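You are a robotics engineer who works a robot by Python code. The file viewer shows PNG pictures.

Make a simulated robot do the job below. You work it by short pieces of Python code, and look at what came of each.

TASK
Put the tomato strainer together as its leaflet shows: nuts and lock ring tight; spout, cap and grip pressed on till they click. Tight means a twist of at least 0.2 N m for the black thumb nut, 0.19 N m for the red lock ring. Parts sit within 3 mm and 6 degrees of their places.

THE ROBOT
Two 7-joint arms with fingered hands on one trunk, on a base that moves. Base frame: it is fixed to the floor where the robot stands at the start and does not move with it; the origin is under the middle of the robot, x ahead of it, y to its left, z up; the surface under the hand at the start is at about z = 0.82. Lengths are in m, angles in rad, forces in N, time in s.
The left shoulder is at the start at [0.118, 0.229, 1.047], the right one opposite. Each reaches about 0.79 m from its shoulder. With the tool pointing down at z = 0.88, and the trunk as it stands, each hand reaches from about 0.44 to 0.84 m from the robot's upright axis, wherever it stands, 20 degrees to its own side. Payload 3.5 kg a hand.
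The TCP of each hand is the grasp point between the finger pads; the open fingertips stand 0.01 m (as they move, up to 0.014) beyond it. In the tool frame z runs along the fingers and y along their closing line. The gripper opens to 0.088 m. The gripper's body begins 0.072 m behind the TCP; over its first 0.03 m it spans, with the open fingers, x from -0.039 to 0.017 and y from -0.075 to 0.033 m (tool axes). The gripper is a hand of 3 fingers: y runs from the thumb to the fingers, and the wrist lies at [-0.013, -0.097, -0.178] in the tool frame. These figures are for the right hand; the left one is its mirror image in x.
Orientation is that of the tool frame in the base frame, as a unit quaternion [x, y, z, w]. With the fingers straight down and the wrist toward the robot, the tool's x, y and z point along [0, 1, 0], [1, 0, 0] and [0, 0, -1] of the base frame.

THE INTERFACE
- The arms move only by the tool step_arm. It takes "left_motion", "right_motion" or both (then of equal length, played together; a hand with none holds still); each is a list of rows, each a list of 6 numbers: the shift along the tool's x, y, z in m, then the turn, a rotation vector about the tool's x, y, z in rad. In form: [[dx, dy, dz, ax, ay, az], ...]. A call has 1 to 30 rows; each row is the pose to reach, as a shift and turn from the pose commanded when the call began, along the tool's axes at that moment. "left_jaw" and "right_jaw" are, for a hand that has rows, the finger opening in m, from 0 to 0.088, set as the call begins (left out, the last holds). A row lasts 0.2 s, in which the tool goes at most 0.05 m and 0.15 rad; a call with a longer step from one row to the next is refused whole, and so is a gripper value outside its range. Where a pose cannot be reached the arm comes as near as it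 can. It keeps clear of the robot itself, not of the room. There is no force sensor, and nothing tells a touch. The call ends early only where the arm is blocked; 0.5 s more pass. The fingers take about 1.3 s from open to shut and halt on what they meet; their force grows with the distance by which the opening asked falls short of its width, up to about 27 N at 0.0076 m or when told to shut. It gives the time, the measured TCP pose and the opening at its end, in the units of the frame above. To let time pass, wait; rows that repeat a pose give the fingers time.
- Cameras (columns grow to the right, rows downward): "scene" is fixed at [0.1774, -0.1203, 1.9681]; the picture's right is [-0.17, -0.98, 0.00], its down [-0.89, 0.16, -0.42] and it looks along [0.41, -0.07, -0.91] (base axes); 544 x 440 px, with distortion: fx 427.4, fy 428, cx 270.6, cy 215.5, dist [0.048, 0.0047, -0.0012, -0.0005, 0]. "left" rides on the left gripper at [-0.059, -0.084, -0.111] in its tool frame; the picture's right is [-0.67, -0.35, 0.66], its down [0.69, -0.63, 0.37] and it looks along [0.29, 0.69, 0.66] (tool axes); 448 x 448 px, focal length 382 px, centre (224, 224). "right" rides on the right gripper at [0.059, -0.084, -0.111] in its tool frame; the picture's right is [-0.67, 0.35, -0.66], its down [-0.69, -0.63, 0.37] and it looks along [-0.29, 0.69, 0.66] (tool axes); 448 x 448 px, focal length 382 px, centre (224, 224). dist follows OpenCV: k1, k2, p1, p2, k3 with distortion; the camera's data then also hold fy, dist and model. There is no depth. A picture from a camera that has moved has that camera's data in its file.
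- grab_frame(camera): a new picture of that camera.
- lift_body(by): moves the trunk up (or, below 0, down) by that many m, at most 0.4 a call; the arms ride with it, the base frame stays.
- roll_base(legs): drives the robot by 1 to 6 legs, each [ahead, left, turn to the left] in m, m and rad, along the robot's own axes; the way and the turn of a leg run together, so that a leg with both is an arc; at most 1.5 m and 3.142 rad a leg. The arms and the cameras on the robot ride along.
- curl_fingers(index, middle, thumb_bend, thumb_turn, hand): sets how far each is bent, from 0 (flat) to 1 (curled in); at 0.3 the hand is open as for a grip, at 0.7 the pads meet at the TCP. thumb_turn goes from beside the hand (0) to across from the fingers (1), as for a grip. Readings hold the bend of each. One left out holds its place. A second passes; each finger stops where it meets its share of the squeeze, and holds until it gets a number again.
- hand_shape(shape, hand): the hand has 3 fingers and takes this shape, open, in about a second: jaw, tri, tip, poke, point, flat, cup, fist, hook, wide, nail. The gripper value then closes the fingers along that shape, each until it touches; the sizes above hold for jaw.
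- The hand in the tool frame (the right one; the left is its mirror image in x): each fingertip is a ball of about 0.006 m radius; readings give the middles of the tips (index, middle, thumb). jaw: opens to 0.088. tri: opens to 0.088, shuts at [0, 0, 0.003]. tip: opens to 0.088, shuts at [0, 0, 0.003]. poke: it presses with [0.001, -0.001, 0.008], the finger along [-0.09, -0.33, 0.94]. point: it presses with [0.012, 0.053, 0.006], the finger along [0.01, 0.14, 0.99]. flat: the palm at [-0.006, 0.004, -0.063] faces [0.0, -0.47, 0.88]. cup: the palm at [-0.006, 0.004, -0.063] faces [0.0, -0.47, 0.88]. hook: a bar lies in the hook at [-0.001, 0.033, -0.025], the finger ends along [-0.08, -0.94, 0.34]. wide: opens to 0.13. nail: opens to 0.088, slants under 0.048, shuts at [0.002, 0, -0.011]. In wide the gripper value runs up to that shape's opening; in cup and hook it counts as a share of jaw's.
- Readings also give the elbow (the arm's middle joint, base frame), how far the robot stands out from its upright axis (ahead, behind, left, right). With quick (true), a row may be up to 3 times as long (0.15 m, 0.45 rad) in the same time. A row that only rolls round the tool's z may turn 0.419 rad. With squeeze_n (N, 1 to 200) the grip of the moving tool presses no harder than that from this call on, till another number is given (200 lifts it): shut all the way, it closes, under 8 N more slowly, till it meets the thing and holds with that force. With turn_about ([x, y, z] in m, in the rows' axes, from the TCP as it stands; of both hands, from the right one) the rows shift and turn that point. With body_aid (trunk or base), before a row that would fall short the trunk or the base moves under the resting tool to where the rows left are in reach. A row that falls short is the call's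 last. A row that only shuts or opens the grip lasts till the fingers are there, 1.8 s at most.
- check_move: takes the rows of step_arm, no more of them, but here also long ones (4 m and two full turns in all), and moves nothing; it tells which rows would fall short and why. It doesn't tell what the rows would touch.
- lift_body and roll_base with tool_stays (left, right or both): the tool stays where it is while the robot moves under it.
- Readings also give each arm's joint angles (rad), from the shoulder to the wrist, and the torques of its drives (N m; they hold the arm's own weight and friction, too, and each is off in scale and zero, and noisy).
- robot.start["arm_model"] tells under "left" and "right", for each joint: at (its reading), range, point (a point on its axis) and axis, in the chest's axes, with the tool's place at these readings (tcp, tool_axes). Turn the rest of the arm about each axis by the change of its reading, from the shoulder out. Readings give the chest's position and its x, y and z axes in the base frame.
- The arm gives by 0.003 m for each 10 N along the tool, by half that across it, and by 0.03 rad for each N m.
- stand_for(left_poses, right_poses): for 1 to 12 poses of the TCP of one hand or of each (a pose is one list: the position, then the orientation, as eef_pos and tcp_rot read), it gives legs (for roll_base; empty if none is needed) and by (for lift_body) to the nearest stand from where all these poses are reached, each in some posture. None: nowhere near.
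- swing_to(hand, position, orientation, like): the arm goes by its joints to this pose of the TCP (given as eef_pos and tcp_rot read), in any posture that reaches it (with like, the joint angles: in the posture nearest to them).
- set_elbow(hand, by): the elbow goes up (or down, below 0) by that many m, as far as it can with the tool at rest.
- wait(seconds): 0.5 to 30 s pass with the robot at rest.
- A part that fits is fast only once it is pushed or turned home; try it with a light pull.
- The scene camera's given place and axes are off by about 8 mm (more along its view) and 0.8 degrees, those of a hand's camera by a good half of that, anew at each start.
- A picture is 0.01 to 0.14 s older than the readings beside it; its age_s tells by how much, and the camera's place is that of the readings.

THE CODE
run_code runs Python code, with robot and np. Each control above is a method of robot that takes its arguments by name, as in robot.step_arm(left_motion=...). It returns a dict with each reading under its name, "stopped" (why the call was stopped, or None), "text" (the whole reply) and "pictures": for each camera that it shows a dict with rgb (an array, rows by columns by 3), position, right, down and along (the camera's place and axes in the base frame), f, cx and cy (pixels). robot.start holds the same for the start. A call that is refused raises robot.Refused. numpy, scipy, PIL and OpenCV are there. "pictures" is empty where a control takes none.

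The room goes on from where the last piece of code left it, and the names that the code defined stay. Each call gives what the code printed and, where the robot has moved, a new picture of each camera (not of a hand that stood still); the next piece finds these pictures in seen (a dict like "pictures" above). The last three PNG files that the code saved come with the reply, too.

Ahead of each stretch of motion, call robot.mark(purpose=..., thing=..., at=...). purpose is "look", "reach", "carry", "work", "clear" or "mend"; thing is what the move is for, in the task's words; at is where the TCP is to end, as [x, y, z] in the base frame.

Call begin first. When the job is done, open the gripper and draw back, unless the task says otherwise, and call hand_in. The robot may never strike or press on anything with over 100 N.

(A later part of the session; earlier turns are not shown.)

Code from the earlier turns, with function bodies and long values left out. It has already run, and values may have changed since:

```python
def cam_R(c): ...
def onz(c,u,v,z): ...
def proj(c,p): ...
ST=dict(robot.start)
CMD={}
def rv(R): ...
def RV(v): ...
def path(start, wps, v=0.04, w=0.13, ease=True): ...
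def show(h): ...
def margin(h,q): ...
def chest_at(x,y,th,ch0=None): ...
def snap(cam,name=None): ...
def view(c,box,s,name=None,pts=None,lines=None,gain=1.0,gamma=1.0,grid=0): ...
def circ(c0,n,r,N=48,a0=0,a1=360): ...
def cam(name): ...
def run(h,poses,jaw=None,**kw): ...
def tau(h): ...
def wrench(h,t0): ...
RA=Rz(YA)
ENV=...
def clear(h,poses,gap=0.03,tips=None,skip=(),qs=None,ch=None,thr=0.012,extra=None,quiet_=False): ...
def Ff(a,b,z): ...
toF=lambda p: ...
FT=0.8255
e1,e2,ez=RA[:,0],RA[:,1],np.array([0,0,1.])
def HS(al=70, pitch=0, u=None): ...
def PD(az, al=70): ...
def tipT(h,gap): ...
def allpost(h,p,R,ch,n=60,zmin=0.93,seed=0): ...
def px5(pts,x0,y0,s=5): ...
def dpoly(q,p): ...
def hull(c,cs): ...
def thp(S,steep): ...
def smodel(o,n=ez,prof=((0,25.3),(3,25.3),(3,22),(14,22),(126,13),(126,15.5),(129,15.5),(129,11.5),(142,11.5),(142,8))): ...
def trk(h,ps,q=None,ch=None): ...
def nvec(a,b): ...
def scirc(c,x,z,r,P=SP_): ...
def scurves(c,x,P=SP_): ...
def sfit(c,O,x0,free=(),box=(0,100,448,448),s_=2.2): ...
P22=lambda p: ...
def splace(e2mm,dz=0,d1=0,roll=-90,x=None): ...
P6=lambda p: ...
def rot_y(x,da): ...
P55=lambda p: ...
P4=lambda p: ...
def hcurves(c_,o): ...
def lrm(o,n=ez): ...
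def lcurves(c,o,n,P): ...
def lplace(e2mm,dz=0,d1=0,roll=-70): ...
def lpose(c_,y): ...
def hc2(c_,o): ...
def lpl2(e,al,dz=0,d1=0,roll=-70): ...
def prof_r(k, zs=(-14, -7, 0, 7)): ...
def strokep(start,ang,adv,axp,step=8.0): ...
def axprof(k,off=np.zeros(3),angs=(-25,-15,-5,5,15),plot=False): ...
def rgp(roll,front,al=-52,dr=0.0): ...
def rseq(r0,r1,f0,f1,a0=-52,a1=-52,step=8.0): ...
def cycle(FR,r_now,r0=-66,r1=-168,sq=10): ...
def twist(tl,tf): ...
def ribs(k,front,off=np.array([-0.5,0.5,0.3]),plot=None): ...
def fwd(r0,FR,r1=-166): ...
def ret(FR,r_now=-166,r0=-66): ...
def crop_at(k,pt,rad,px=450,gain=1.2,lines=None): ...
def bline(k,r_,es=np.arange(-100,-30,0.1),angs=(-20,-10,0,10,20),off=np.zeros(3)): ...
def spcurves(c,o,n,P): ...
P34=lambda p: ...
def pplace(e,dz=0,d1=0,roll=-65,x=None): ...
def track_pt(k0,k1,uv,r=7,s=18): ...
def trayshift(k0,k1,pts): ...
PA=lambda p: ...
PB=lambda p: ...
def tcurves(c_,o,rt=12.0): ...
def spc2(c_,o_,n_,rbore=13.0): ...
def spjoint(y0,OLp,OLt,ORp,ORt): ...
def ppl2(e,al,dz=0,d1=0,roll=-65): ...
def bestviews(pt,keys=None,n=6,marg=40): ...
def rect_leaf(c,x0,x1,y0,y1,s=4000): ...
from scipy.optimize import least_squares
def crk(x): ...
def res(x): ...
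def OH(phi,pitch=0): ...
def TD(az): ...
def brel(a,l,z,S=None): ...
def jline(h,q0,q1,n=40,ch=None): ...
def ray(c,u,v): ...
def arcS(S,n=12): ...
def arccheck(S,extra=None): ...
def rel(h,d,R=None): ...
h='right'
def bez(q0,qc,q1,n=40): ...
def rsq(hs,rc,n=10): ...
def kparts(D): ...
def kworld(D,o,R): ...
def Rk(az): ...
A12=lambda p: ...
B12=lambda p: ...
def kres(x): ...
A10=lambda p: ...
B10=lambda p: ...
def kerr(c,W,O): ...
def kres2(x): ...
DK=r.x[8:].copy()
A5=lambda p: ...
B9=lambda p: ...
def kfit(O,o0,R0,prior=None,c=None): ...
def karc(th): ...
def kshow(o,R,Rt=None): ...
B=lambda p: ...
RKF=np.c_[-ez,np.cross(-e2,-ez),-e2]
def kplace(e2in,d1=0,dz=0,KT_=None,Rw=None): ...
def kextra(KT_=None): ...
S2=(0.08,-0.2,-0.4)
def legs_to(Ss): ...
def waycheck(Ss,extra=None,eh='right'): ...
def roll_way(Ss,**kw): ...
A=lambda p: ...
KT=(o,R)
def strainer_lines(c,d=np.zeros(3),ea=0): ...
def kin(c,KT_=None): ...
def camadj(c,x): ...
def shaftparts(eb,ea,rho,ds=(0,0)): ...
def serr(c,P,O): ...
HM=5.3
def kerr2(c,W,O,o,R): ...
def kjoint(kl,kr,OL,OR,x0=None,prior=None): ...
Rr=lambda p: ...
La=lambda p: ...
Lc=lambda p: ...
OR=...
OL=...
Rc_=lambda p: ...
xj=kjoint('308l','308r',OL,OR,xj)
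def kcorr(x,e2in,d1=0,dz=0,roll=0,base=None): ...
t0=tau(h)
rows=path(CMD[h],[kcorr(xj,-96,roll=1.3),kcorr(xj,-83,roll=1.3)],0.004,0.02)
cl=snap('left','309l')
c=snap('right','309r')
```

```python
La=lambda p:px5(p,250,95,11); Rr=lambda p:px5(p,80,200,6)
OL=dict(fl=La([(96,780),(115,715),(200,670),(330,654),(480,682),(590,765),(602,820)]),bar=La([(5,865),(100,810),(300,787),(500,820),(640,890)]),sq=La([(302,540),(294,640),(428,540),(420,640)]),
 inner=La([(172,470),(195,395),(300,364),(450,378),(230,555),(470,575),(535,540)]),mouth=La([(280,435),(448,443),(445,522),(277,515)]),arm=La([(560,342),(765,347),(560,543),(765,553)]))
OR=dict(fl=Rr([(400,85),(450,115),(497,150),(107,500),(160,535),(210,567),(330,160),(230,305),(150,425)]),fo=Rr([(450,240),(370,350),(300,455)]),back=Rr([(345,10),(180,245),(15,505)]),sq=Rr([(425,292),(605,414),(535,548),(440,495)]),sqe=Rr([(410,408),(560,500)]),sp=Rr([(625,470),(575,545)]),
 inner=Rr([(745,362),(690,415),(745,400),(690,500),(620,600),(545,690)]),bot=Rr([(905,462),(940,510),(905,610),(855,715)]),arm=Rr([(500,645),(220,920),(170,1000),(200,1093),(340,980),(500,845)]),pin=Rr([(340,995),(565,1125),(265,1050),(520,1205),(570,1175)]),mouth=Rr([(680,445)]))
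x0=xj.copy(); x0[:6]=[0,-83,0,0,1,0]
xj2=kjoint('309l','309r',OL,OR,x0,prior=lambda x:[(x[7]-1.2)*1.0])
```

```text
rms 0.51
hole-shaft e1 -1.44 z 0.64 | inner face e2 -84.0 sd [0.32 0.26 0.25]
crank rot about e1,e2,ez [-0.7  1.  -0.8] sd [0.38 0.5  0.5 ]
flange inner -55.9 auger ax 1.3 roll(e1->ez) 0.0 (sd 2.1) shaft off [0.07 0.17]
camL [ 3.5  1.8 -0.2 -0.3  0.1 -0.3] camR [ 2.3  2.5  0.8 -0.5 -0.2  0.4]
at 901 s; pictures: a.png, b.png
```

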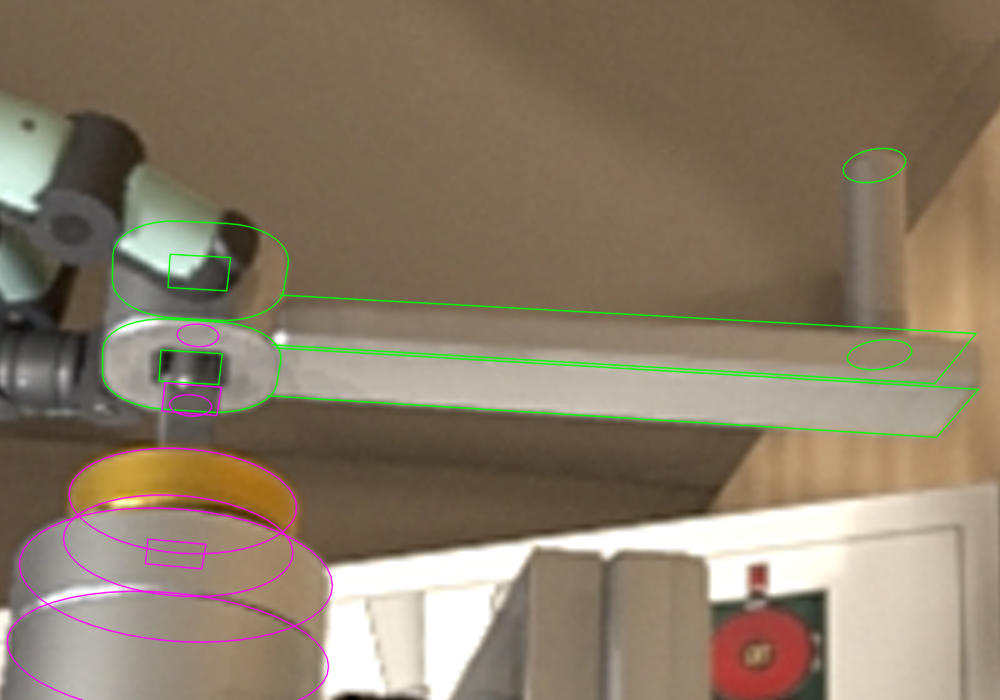

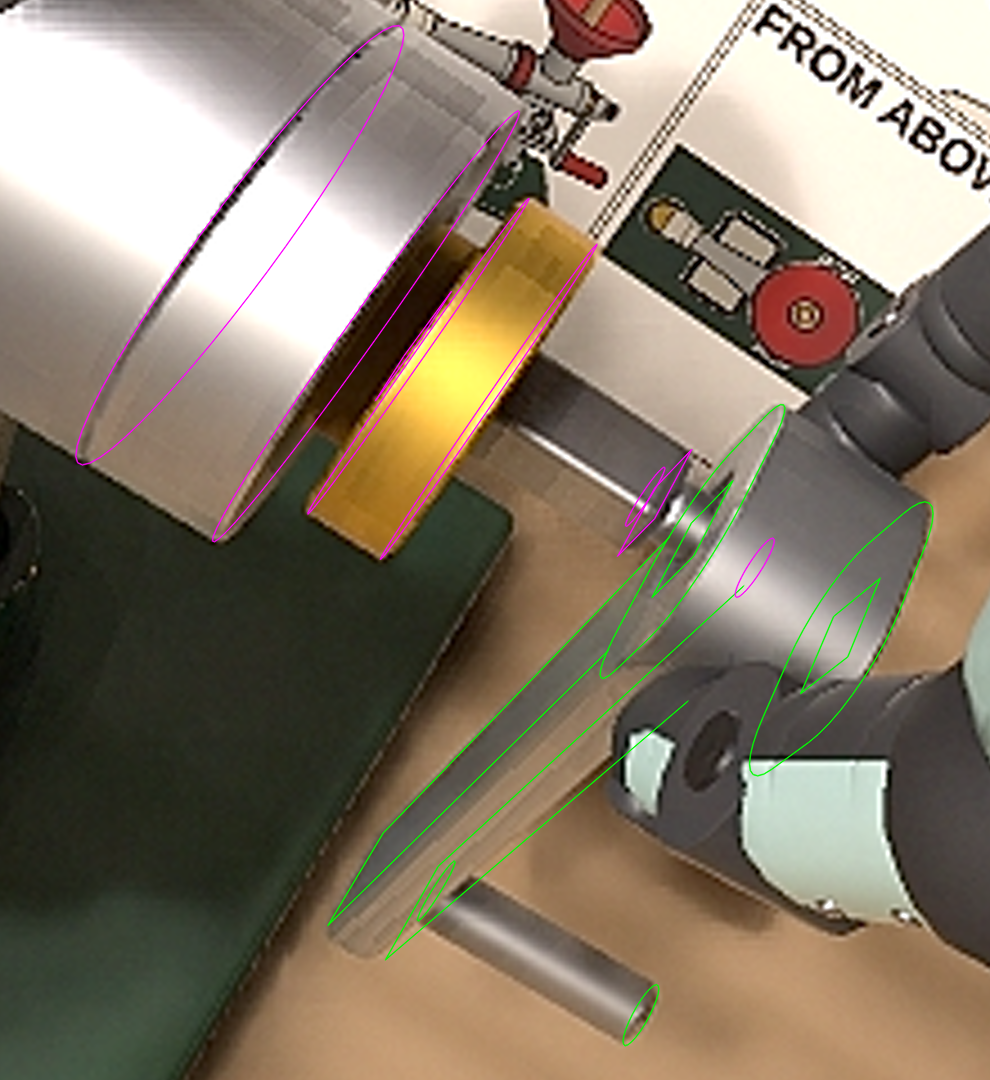

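```python
B1=CMD[h]; xk2=xj2.copy(); xk2[3:6]=[-0.5,0,-0.6]
kp=lambda e_,d1=0,dz=0:kcorr(xk2,e_,d1=-0.2+d1,dz=dz,base=B1)
t0=tau(h)
rows=[kp(-83),kp(-81.5),kp(-79.5),kp(-77),kp(-74),kp(-71),kp(-69)]
r=run(h,rows); show(h); print(wrench(h,t0).round(2),ST['right_fingertips'])
cl=snap('left','310l'); c=snap('right','310r')
view(cl,(245,85,445,205),5,'a.png',gain=1.5,gamma=0.8,grid=20); view(c,(90,200,260,410),5,'b.png',gain=1.8,gamma=0.75,grid=20)
```

```text
right t 902.9 pos [ 0.5629 -0.7481  0.9914] err [-1.7302 -0.5621  0.8556] rot err [-0.2406  0.0045 -0.2499] gap 0.0186 
   q [1.703, 1.372, -1.005, 1.333, 2.189, -1.395, 0.586] tau [9.75, 6.38, 4.97, -0.2, 0.15, 0.49, 0.09]
[-1.63  0.27  0.1   0.05 -0.13  0.04] [[-0.0004, 0.0131, 0.004], [-0.0071, -0.0019, -0.0495], [0.0005, -0.019, 0.002]]
at 903 s; pictures: scene, right, a.png, b.png
```

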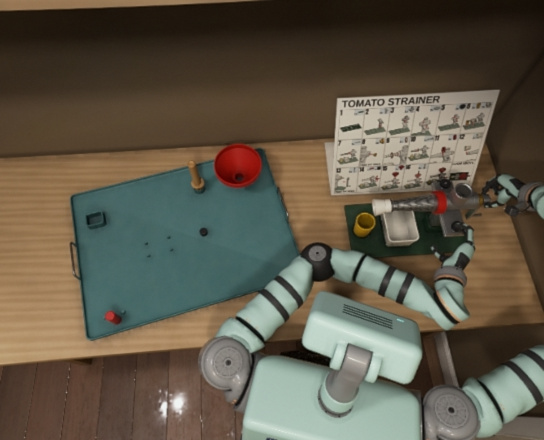

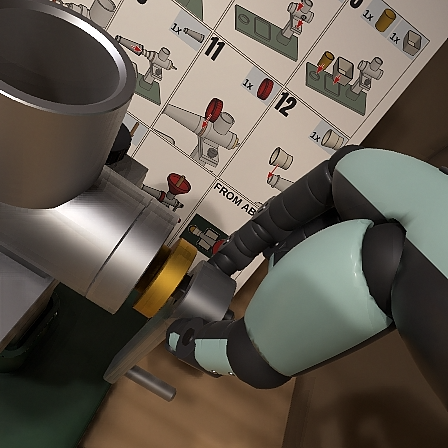

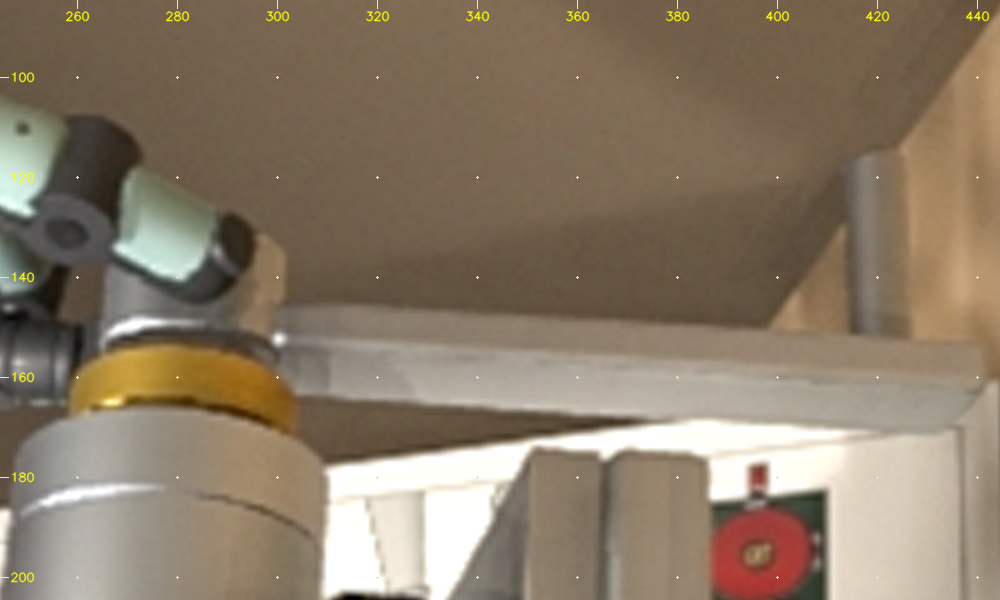

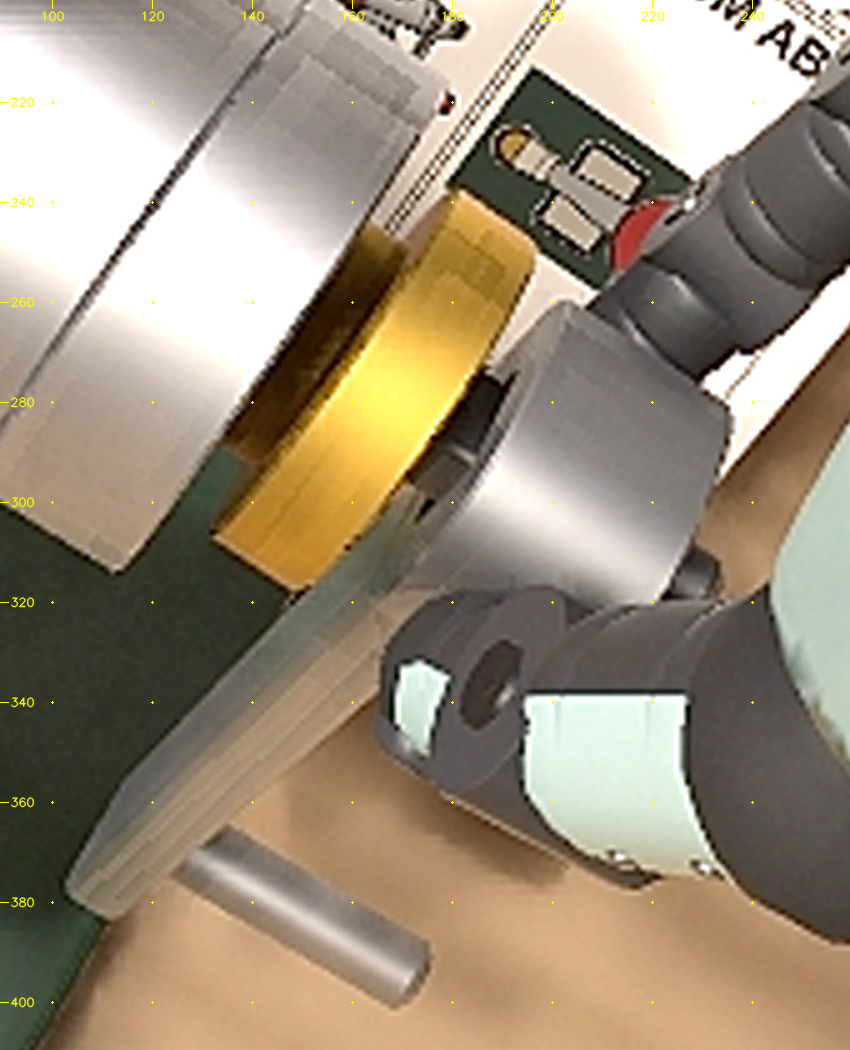

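```python
robot.mark(purpose='work',thing='crank',at=kp(-57)[0].tolist())
rows=[kp(e_) for e_ in (-66.5,-64,-62,-60,-58.5,-57.5)]
r=run(h,rows); show(h); print(wrench(h,t0).round(2),ST['right_fingertips'])
cl=snap('left','311l'); c=snap('right','311r')
view(cl,(245,85,445,205),5,'a.png',gain=1.5,gamma=0.8,grid=20); view(c,(90,200,260,410),5,'b.png',gain=1.8,gamma=0.75,grid=20)
```

```text
right t 904.6 pos [ 0.5658 -0.7373  0.9913] err [-0.0821 -1.1938  0.7556] rot err [-0.0694  0.0027 -0.3337] gap 0.0186 
   q [1.709, 1.374, -1.007, 1.372, 2.171, -1.386, 0.625] tau [9.86, 4.66, 4.71, 0.33, 0.61, 0.38, 0.17]
[-2.75 -1.66  0.1  -0.01 -0.66 -0.06] [[-0.0004, 0.0131, 0.004], [-0.0071, -0.0019, -0.0495], [0.0005, -0.019, 0.002]]
at 905 s; pictures: scene, right, a.png, b.png
```

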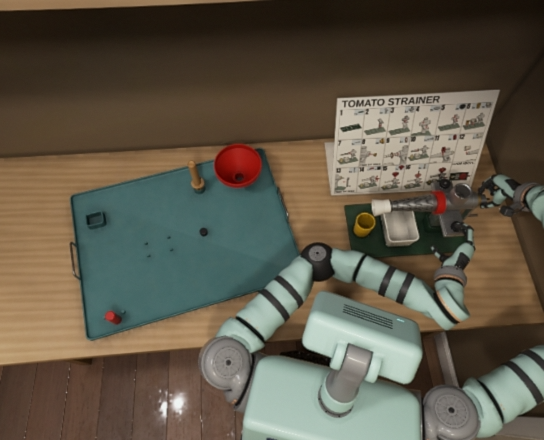

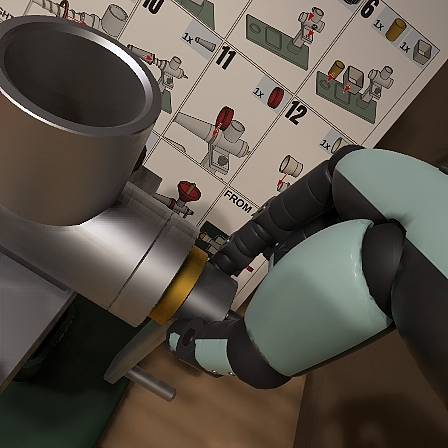

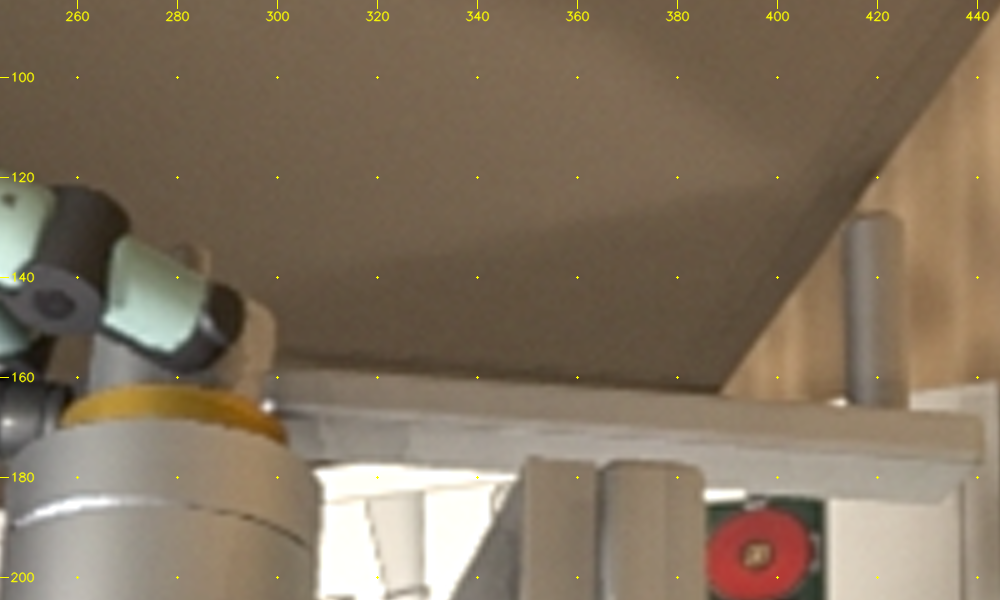

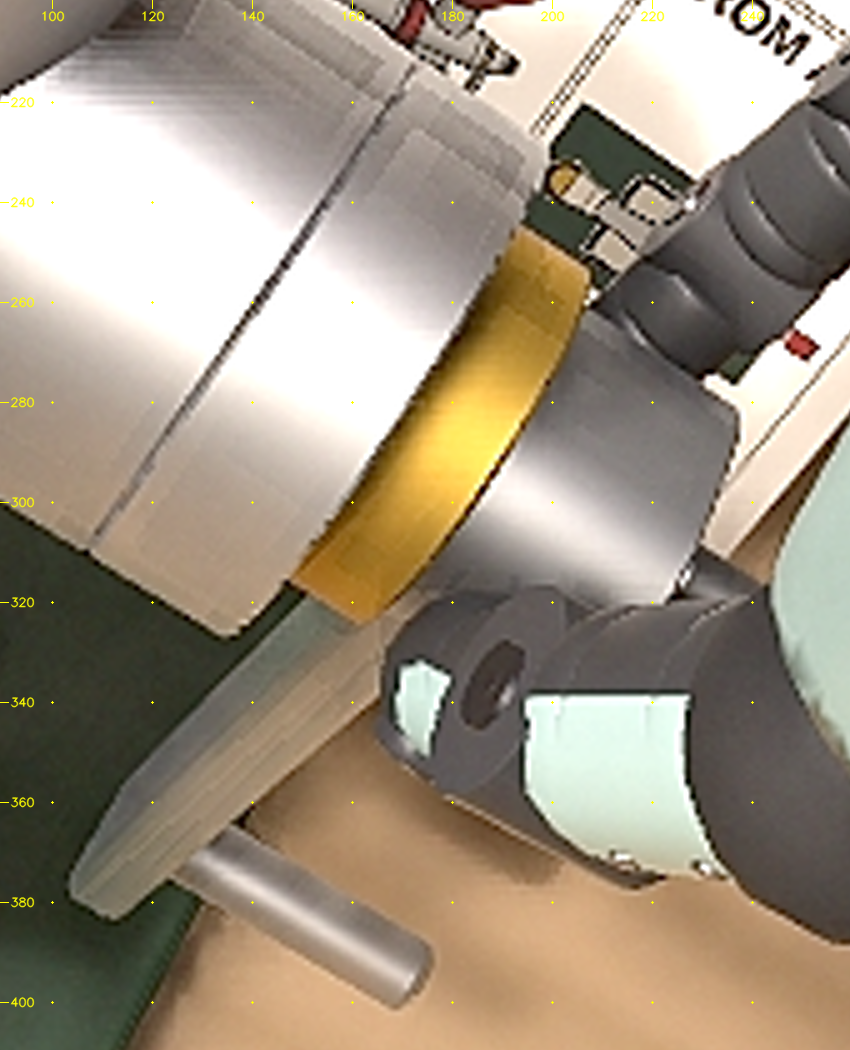

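```python
La=lambda p:px5(p,245,85,5); Rr=lambda p:px5(p,90,200,5)
OL=dict(fl=La([(65,410),(100,390),(160,383),(240,397),(283,425)]),bar=La([(15,465),(70,428),(160,418),(260,440),(318,480)]),gro=La([(25,518),(110,499),(200,507),(300,548)]),sp=La([(187,245),(165,258),(208,262)]),bot=La([(92,350),(272,320),(275,360)]),
 arm=La([(300,368),(970,416),(330,462),(930,502)]),pin=La([(845,250),(850,380),(902,230),(908,380),(872,212)]))
OR=dict(fl=Rr([(530,232),(580,264),(297,582),(360,620)]),fo=Rr([(585,310),(530,420),(460,530),(400,600)]),back=Rr([(543,175),(500,270),(410,410),(300,565),(240,632)]),gro=Rr([(412,70),(290,265),(190,395),(95,545)]),bot=Rr([(715,390),(740,425),(710,520),(668,600)]),sp=Rr([(705,548),(755,580)]),
 arm=Rr([(300,598),(125,785),(85,855),(130,915),(250,815),(375,700)]),pin=Rr([(245,828),(420,932),(180,880),(390,1007),(428,980)]))
x0=xj2.copy(); x0[:7]=[0,-58,0,0,1,0,-51]
xj3=kjoint('311l','311r',OL,OR,x0,prior=lambda x:[(x[0]-x[9])*2,(x[2]-x[10])*2,x[8]*0.5])
```

```text
rms 0.35
hole-shaft e1 0.05 z -0.31 | inner face e2 -59.4 sd [0.25 0.2  0.23]
crank rot about e1,e2,ez [-0.2  1.8 -0.5] sd [0.25 0.46 0.56]
flange inner -52.2 auger ax 3.4 roll(e1->ez) 0.0 (sd 0.8) shaft off [-0.13 -0.12]
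camL [-0.5  0.3 -1.7 -0.  -0.1  0.1] camR [ 1.2  1.   1.6 -0.1  0.2  0.1]
at 905 s; pictures: a.png, b.png
```

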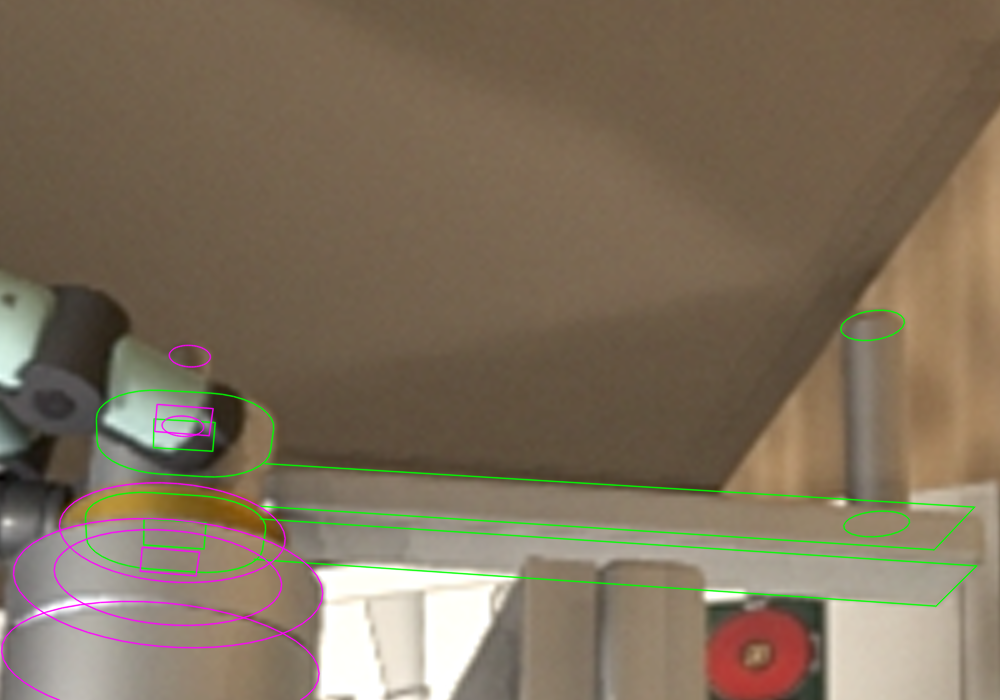

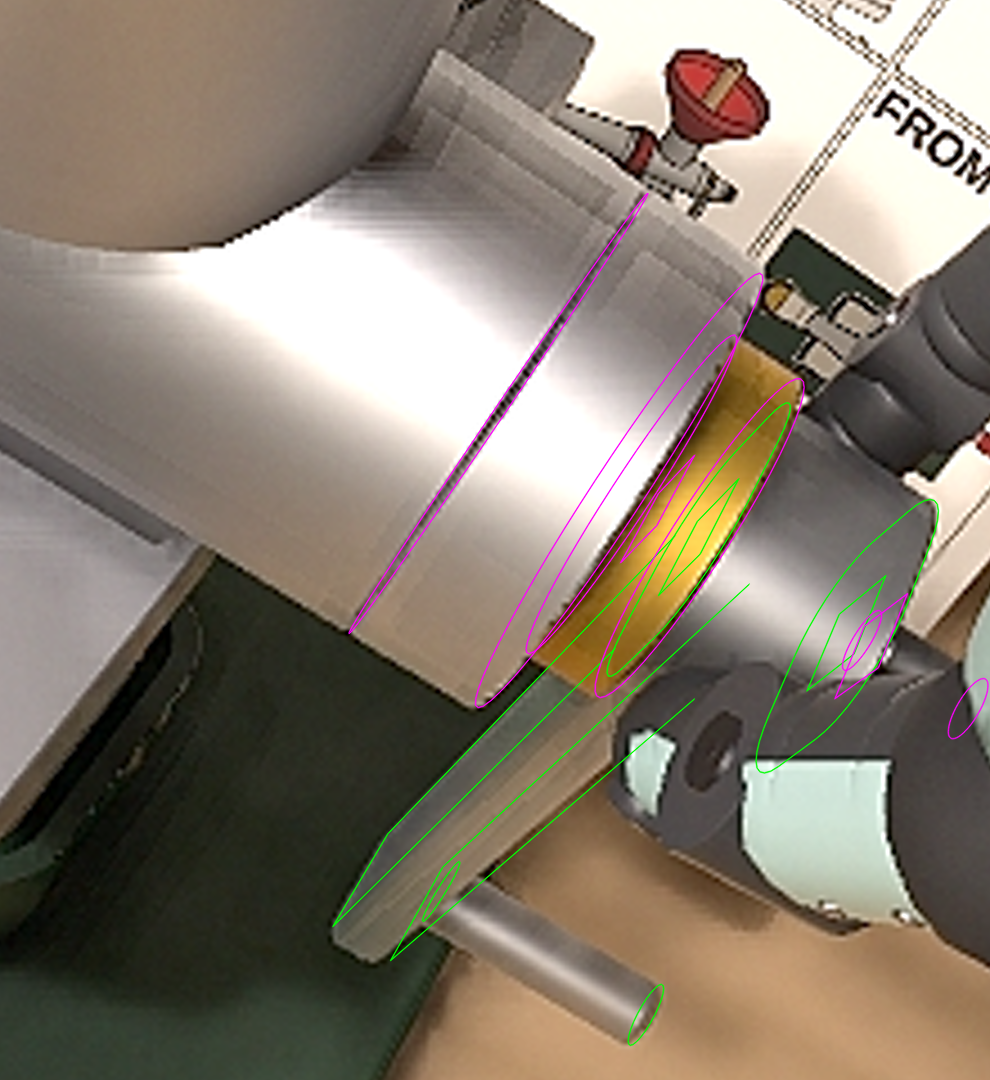

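```python
rows=[kp(-56,dz=0.4),kp(-54.5,dz=0.7)]
r=run(h,rows); show(h); print(wrench(h,t0).round(2),ST['right_fingertips'])
cl=snap('left','312l'); c=snap('right','312r')
view(cl,(245,85,445,205),5,'a.png',gain=1.5,gamma=0.8,grid=20); view(c,(90,200,260,410),5,'b.png',gain=1.8,gamma=0.75,grid=20)
```

```text
right t 905.2 pos [ 0.5652 -0.736   0.9924] err [-1.0087 -2.876   1.1556] rot err [-0.0782  0.0134 -0.4084] gap 0.0186 
   q [1.71, 1.372, -1.009, 1.377, 2.168, -1.386, 0.634] tau [9.93, 2.35, 4.67, 1.42, 1.22, 0.67, 0.26]
[-4.67 -4.99  0.88 -0.01 -0.85 -0.09] [[-0.0004, 0.0131, 0.004], [-0.0071, -0.0019, -0.0495], [0.0005, -0.019, 0.002]]
at 905 s; pictures: scene, a.png, b.png
```

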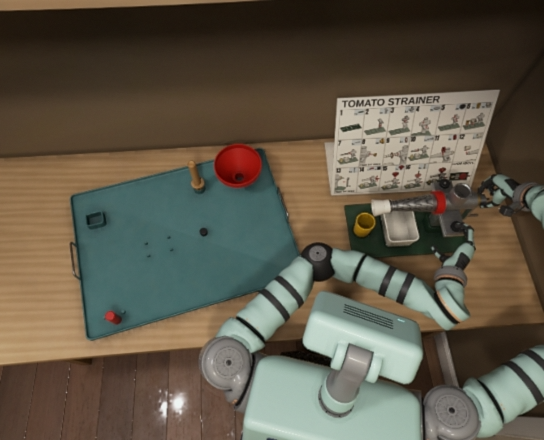

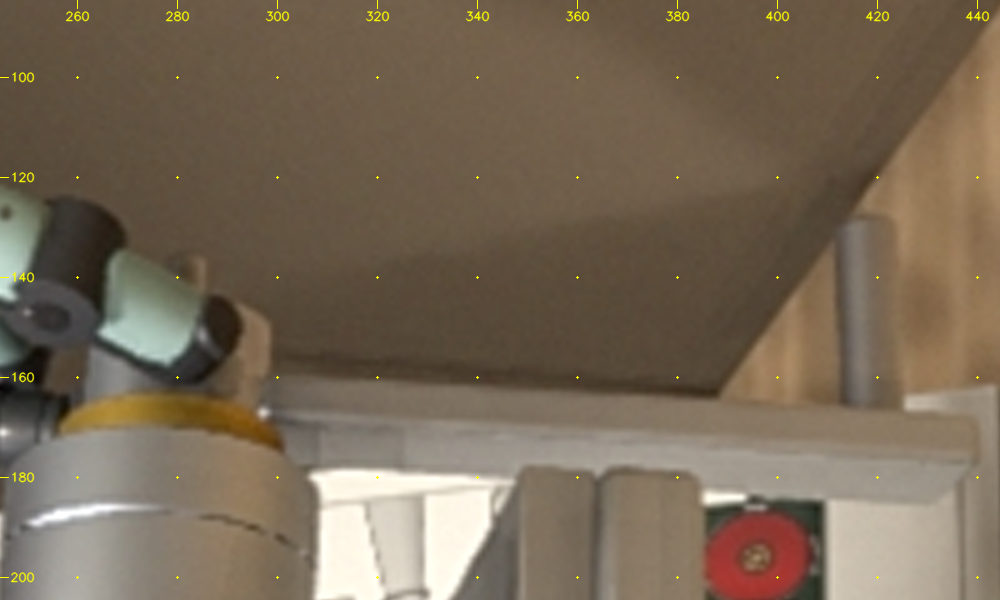

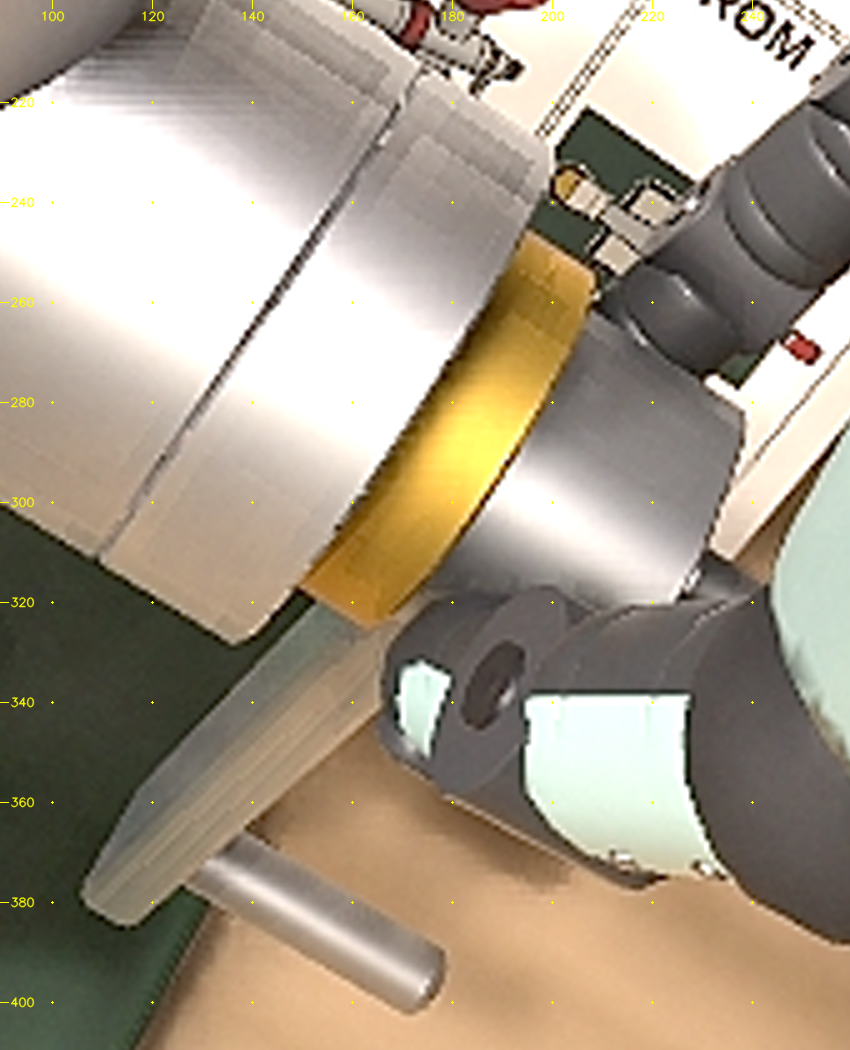

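```python
ENV['crank']=('c',Ff(0,-63.5,25),Ff(0,-63.5,-70),0.008,0.008); ENV['crankhub']=('c',Ff(0,-59,33),Ff(0,-75,33),0.0135,0.0135); ENV['crankpin']=('c',Ff(0,-66,-62),Ff(0,-99,-62),0.004,0.004)
ENV['shaft']=('c',Ff(0,-51,33),Ff(0,-89,33),0.005,0.003)
c=cam('308r'); view(c,(200,340,330,448),7,'a.png',gain=2.2,gamma=0.8,grid=20); view(cam('308l'),(0,0,160,110),7,'b.png',gain=1.8,gamma=0.8,grid=20)
capP=np.array([0.6714,-0.0144,FT+0.009])
for S in [(0.08,-0.2,0.2),(0.09,-0.1,0.1),(0.10,0.0,0.0),(0.10,0.0,-0.3)]:
    ch=chest_at(*S)
    for az in (40,70):
        o=allpost('right',capP,PD(az,68),ch,n=16,zmin=0.92)
        for q,el in o[:2]:
            c_=[a for a in clear('right',[(capP,PD(az,68))],tips=tipT('right',0.03),qs=[q],ch=ch,quiet_=True,skip=('cap',)) if 'tip' not in a[3]][0]
            print(S,az,round(margin('right',q).min(),2),q.round(2),el.round(2),c_)
for S in [S2,(0.07,-0.21,-0.72),(0.05,-0.2,-0.55)]:
    ch=chest_at(*S)
    for pit in (0,25):
        P_=(Ff(0,-98,33),HS(68,pit)); o=allpost('right',*P_,ch,n=16,zmin=0.9)
        for q,el in o[:2]: print('HS',S,pit,round(margin('right',q).min(),2),q.round(2),el.round(2),clear('right',[P_],tips=tipT('right',0.02),qs=[q],ch=ch,quiet_=True,skip=('shaft',))[:2])
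```

```text
(0.08, -0.2, 0.2) 40 0.63 [ 1.6   0.32 -1.43  1.63  0.86 -2.24 -2.37] [ 0.53 -0.33  0.94] (np.float64(2.2), 'rimnear', 0, 'wrist')
(0.08, -0.2, 0.2) 70 0.38 [ 2.19  0.47 -2.19  1.84  0.52 -1.34 -2.15] [ 0.53 -0.33  1.11] (np.float64(13.5), 'rimnear', 0, 'wrist')
(0.08, -0.2, 0.2) 70 0.16 [ 1.6   0.65 -1.5   1.85  0.39 -1.4  -2.84] [ 0.54 -0.42  0.96] (np.float64(5.8), 'spout', 0, 'upper')
(0.09, -0.1, 0.1) 40 0.6 [ 1.59  0.51 -1.49  1.91  0.85 -2.23 -2.33] [ 0.53 -0.32  0.95] (np.float64(2.2), 'rimnear', 0, 'wrist')
(0.09, -0.1, 0.1) 70 0.2 [ 2.28  0.54 -2.37  2.01  0.34 -1.35 -1.96] [ 0.52 -0.29  1.14] (np.float64(13.5), 'rimnear', 0, 'wrist')
(0.09, -0.1, 0.1) 70 0.13 [ 1.57  0.83 -1.52  2.03  0.28 -1.29 -2.87] [ 0.52 -0.42  0.97] (np.float64(13.5), 'rimnear', 0, 'wrist')
(0.1, 0.0, 0.0) 40 0.4 [ 1.71  0.7  -1.68  2.11  0.79 -2.08 -2.27] [ 0.52 -0.31  1.  ] (np.float64(2.2), 'rimnear', 0, 'wrist')
(0.1, 0.0, 0.0) 70 0.08 [ 1.54  1.02 -1.55  2.13  0.13 -1.07 -2.92] [ 0.47 -0.41  0.99] (np.float64(13.5), 'rimnear', 0, 'wrist')
(0.1, 0.0, 0.0) 70 0.03 [ 2.33  0.62 -2.53  2.11  0.08 -1.33 -1.83] [ 0.5  -0.25  1.15] (np.float64(13.5), 'rimnear', 0, 'wrist')
(0.1, 0.0, -0.3) 40 0.6 [ 1.91  0.32 -1.77  1.79  0.71 -1.72 -2.4 ] [ 0.45 -0.3   1.02] (np.float64(2.2), 'rimnear', 0, 'wrist')
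(0.1, 0.0, -0.3) 40 0.05 [ 2.71 -0.23 -2.5   1.76 -2.82  1.15  0.91] [ 0.37 -0.09  1.16] (np.float64(2.2), 'rimnear', 0, 'wrist')
(0.1, 0.0, -0.3) 70 0.16 [ 2.37  0.26 -2.4   1.78 -0.01 -1.05 -1.81] [ 0.43 -0.25  1.14] (np.float64(13.5), 'rimnear', 0, 'wrist')
(0.1, 0.0, -0.3) 70 0.13 [ 1.79  0.59 -1.7   1.8   0.1  -0.85 -2.88] [ 0.42 -0.39  1.01] (np.float64(13.5), 'rimnear', 0, 'wrist')
HS (0.08, -0.2, -0.4) 0 0.9 [ 1.09  1.51 -0.49  1.61 -1.54  1.07 -0.65] [ 0.11 -0.77  1.03] [(np.float64(15.0), 'rightwall', 0, 'cam'), (np.float64(15.8), 'crankhub', 0, 'indextip')]
HS (0.08, -0.2, -0.4) 0 0.87 [ 1.98  1.68 -1.69  1.64 -0.99  0.72 -0.8 ] [ 0.1  -0.76  1.11] [(np.float64(15.0), 'rightwall', 0, 'cam'), (np.float64(15.8), 'crankhub', 0, 'indextip')]
HS (0.08, -0.2, -0.4) 25 0.98 [ 1.51  1.35 -0.72  1.3  -1.89  1.81 -0.81] [ 0.18 -0.76  1.05] [(np.float64(15.4), 'rightwall', 0, 'cam'), (np.float64(15.8), 'crankhub', 0, 'indextip')]
HS (0.08, -0.2, -0.4) 25 0.85 [ 2.12  1.47 -1.71  1.32 -1.28  1.41 -0.8 ] [ 0.16 -0.74  1.13] [(np.float64(15.4), 'rightwall', 0, 'cam'), (np.float64(15.8), 'crankhub', 0, 'indextip')]
HS (0.07, -0.21, -0.72) 0 1.23 [ 1.67  0.97 -0.99  1.27 -1.58  1.08 -0.71] [ 0.11 -0.76  1.03] [(np.float64(15.0), 'rightwall', 0, 'cam'), (np.float64(15.8), 'crankhub', 0, 'indextip')]
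HS (0.07, -0.21, -0.72) 0 0.97 [ 2.    1.05 -1.6   1.28 -0.97  0.77 -0.84] [ 0.1  -0.75  1.1 ] [(np.float64(15.0), 'rightwall', 0, 'cam'), (np.float64(15.8), 'crankhub', 0, 'indextip')]
HS (0.07, -0.21, -0.72) 25 0.74 [ 2.1   0.77 -1.57  0.77 -1.3   1.54 -0.97] [ 0.18 -0.7   1.12] [(np.float64(15.4), 'rightwall', 0, 'cam'), (np.float64(15.8), 'crankhub', 0, 'indextip')]
HS (0.07, -0.21, -0.72) 25 0.74 [ 1.96  0.75 -1.17  0.77 -1.72  1.7  -0.96] [ 0.18 -0.71  1.09] [(np.float64(15.4), 'rightwall', 0, 'cam'), (np.float64(15.8), 'crankhub', 0, 'indextip')]
HS (0.05, -0.2, -0.55) 0 1.15 [ 1.49  1.18 -0.82  1.36 -1.63  1.12 -0.69] [ 0.11 -0.76  1.02] [(np.float64(15.0), 'rightwall', 0, 'cam'), (np.float64(15.8), 'crankhub', 0, 'indextip')]
HS (0.05, -0.2, -0.55) 0 1.12 [ 1.85  1.29 -1.43  1.37 -1.14  0.82 -0.76] [ 0.1  -0.75  1.09] [(np.float64(15.0), 'rightwall', 0, 'cam'), (np.float64(15.8), 'crankhub', 0, 'indextip')]
HS (0.05, -0.2, -0.55) 25 0.91 [ 1.82  1.   -1.02  0.94 -1.83  1.75 -0.91] [ 0.18 -0.73  1.07] [(np.float64(15.4), 'rightwall', 0, 'cam'), (np.float64(15.8), 'crankhub', 0, 'indextip')]
HS (0.05, -0.2, -0.55) 25 0.89 [ 2.07  1.05 -1.61  0.95 -1.3   1.49 -0.91] [ 0.17 -0.72  1.12] [(np.float64(15.4), 'rightwall', 0, 'cam'), (np.float64(15.8), 'crankhub', 0, 'indextip')]
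at 905 s; pictures: a.png, b.png
```

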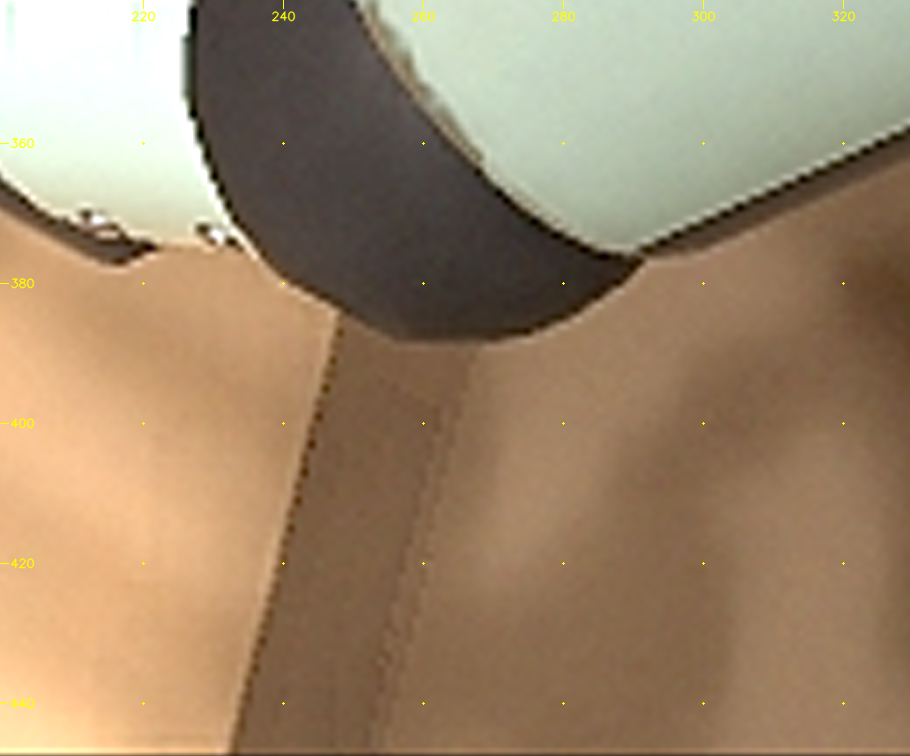

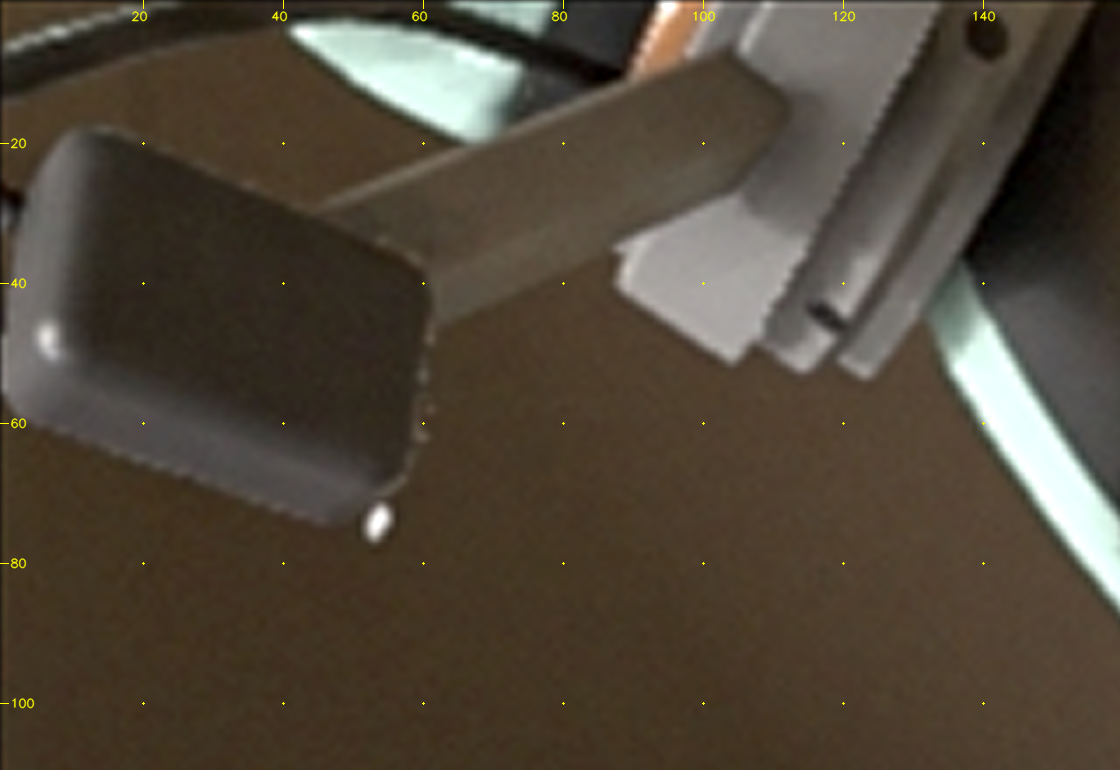

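```python
c=cam('308r'); print([toF(onz(c,*uv,0.82)).round(0) for uv in [(248,385),(233,447),(267,390),(253,447)]])
def XD(az,phi):
    d=np.array([np.cos(np.radians(az)),np.sin(np.radians(az)),0]); f=np.radians(phi); z=d*np.cos(f)-ez*np.sin(f); y=np.cross(ez,d); return np.c_[np.cross(y,z),y,z]
gP=np.array([0.4671,0.2409,FT+0.038])
for az,phi in [(0,5),(0,12),(15,12),(15,18),(30,20),(-15,10)]:
    print(az,phi,[(float(o[0]),o[1],o[3]) for o in clear('right',[(gP,XD(az,phi))],tips=tipT('right',0.036),quiet_=True,skip=('grip',))[:3]])
for S in [(0.0,0.1,-0.3),(-0.05,0.15,0.0),(-0.1,0.1,0.0),(-0.1,0.2,0.0),(-0.1,0.05,0.3),(-0.15,0.1,0.3)]:
    ch=chest_at(*S)
    o=allpost('right',gP,XD(5,12),ch,n=24,zmin=0.6)
    for q,el in o[:3]: print(S,round(margin('right',q).min(),2),q.round(2),el.round(2))
print(bestviews([0.45,0.27,0.87],n=8))
```

```text
[array([  69., -236., -137.]), array([  18., -236., -137.]), array([  75., -256., -137.]), array([  25., -254., -137.])]
0 5 [(16.7, 'rimnear', 'index'), (21.2, 'table', 'cam'), (28.2, 'tray', 'index')]
0 12 [(20.4, 'rimnear', 'index'), (27.0, 'table', 'cam'), (31.1, 'tray', 'thumbtip')]
15 12 [(-5.1, 'table', 'cam'), (20.2, 'rimnear', 'indextip'), (31.1, 'tray', 'thumbtip')]
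15 18 [(4.8, 'table', 'cam'), (22.0, 'rimnear', 'indextip'), (30.9, 'tray', 'indextip')]
30 20 [(3.5, 'table', 'cam'), (21.6, 'rimnear', 'indextip'), (30.8, 'tray', 'indextip')]
-15 10 [(19.5, 'rimnear', 'index'), (30.8, 'tray', 'index'), (34.1, 'rimleft', 'index')]
(0.0, 0.1, -0.3) 0.51 [ 1.67  0.11 -1.47  1.85  0.2  -1.24  0.44] [ 0.34 -0.16  0.94]
(0.0, 0.1, -0.3) 0.4 [ 1.22 -0.01 -1.18  1.85  0.15 -1.14 -0.17] [ 0.28 -0.15  0.82]
(0.0, 0.1, -0.3) 0.24 [ 0.9  -0.17 -1.01  1.84  0.15 -1.07 -0.64] [ 0.21 -0.11  0.77]
(-0.05, 0.15, 0.0) 0.39 [ 0.67  0.03 -0.64  2.12  0.29 -1.15 -0.89] [ 0.18 -0.06  0.73]
(-0.05, 0.15, 0.0) 0.38 [ 1.01  0.39 -0.93  2.14  0.21 -1.2  -0.25] [ 0.28 -0.14  0.8 ]
(-0.05, 0.15, 0.0) 0.36 [ 1.35  0.58 -1.25  2.15  0.18 -1.27  0.26] [ 0.34 -0.16  0.89]
(-0.1, 0.1, 0.0) 0.67 [ 1.13  0.27 -0.92  1.85  0.19 -1.06 -0.28] [ 0.25 -0.14  0.82]
(-0.1, 0.1, 0.0) 0.65 [ 1.48  0.46 -1.28  1.86  0.17 -1.11  0.27] [ 0.31 -0.16  0.92]
(-0.1, 0.1, 0.0) 0.34 [ 0.84 -0.06 -0.6   1.83  0.24 -1.02 -0.91] [ 0.16 -0.07  0.76]
(-0.1, 0.2, 0.0) 0.42 [ 0.94  0.5  -0.76  2.09  0.35 -0.99 -0.47] [ 0.22 -0.13  0.8 ]
(-0.1, 0.2, 0.0) 0.4 [ 1.41  0.79 -1.29  2.11  0.12 -1.01  0.31] [ 0.29 -0.16  0.93]
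(-0.1, 0.2, 0.0) 0.13 [ 0.56 -0.27 -0.24  2.07  0.61 -1.22 -1.51] [0.09 0.06 0.74]
(-0.1, 0.05, 0.3) 0.48 [ 1.25  0.62 -1.09  2.03  0.2  -1.36  0.24] [ 0.35 -0.16  0.88]
(-0.1, 0.05, 0.3) 0.39 [ 0.7  -0.02 -0.44  2.    0.12 -1.13 -0.86] [ 0.19 -0.07  0.74]
(-0.1, 0.05, 0.3) 0.27 [ 0.91  0.33 -0.7   2.02  2.59  1.24  2.13] [ 0.27 -0.13  0.78]
(-0.15, 0.1, 0.3) 0.51 [ 0.73  0.17 -0.33  2.01  0.33 -1.08 -0.89] [ 0.17 -0.07  0.75]
(-0.15, 0.1, 0.3) 0.5 [ 0.91  0.53 -0.63  2.02  0.25 -1.09 -0.36] [ 0.25 -0.13  0.8 ]
(-0.15, 0.1, 0.3) 0.48 [ 1.26  0.84 -1.09  2.03  0.18 -1.14  0.26] [ 0.31 -0.16  0.91]
[(0.524, '15r', array([369., 234.]))]
at 905 s; pictures: none, as the robot has not moved
```

```python
Pr=kp(-57.5); 
robot.mark(purpose='clear',thing='crank',at=(Pr[0]+ez*0.05-e2*0.012).tolist())
r=run(h,[kp(-56),Pr]); 
rows=[Pr,(Pr[0]-e2*0.001,Pr[1]),(Pr[0]-e2*0.002+ez*0.003,Pr[1])]+path((Pr[0]-e2*0.002+ez*0.003,Pr[1]),[(Pr[0]+ez*0.045-e2*0.012-e1*0.005,Pr[1])],0.018,0.1)
r=run(h,rows,0.042); show(h)
cl=snap('left','313l'); c=snap('right','313r')
view(cl,(245,85,445,205),5,'a.png',gain=1.5,gamma=0.8,grid=20); view(c,(50,230,260,448),5,'b.png',gain=1.8,gamma=0.75,grid=20)
```

```text
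right t 908.7 pos [ 0.5569 -0.7483  1.0355] err [-2.7054 -0.8094 -0.0444] rot err [-0.1656 -0.0811 -0.2586] gap 0.0419 
   q [1.798, 1.367, -0.991, 1.278, 2.248, -1.525, 0.634] tau [9.44, 5.79, 4.57, 0.28, 0.01, 0.39, 0.11]
at 909 s; pictures: scene, right, a.png, b.png
```

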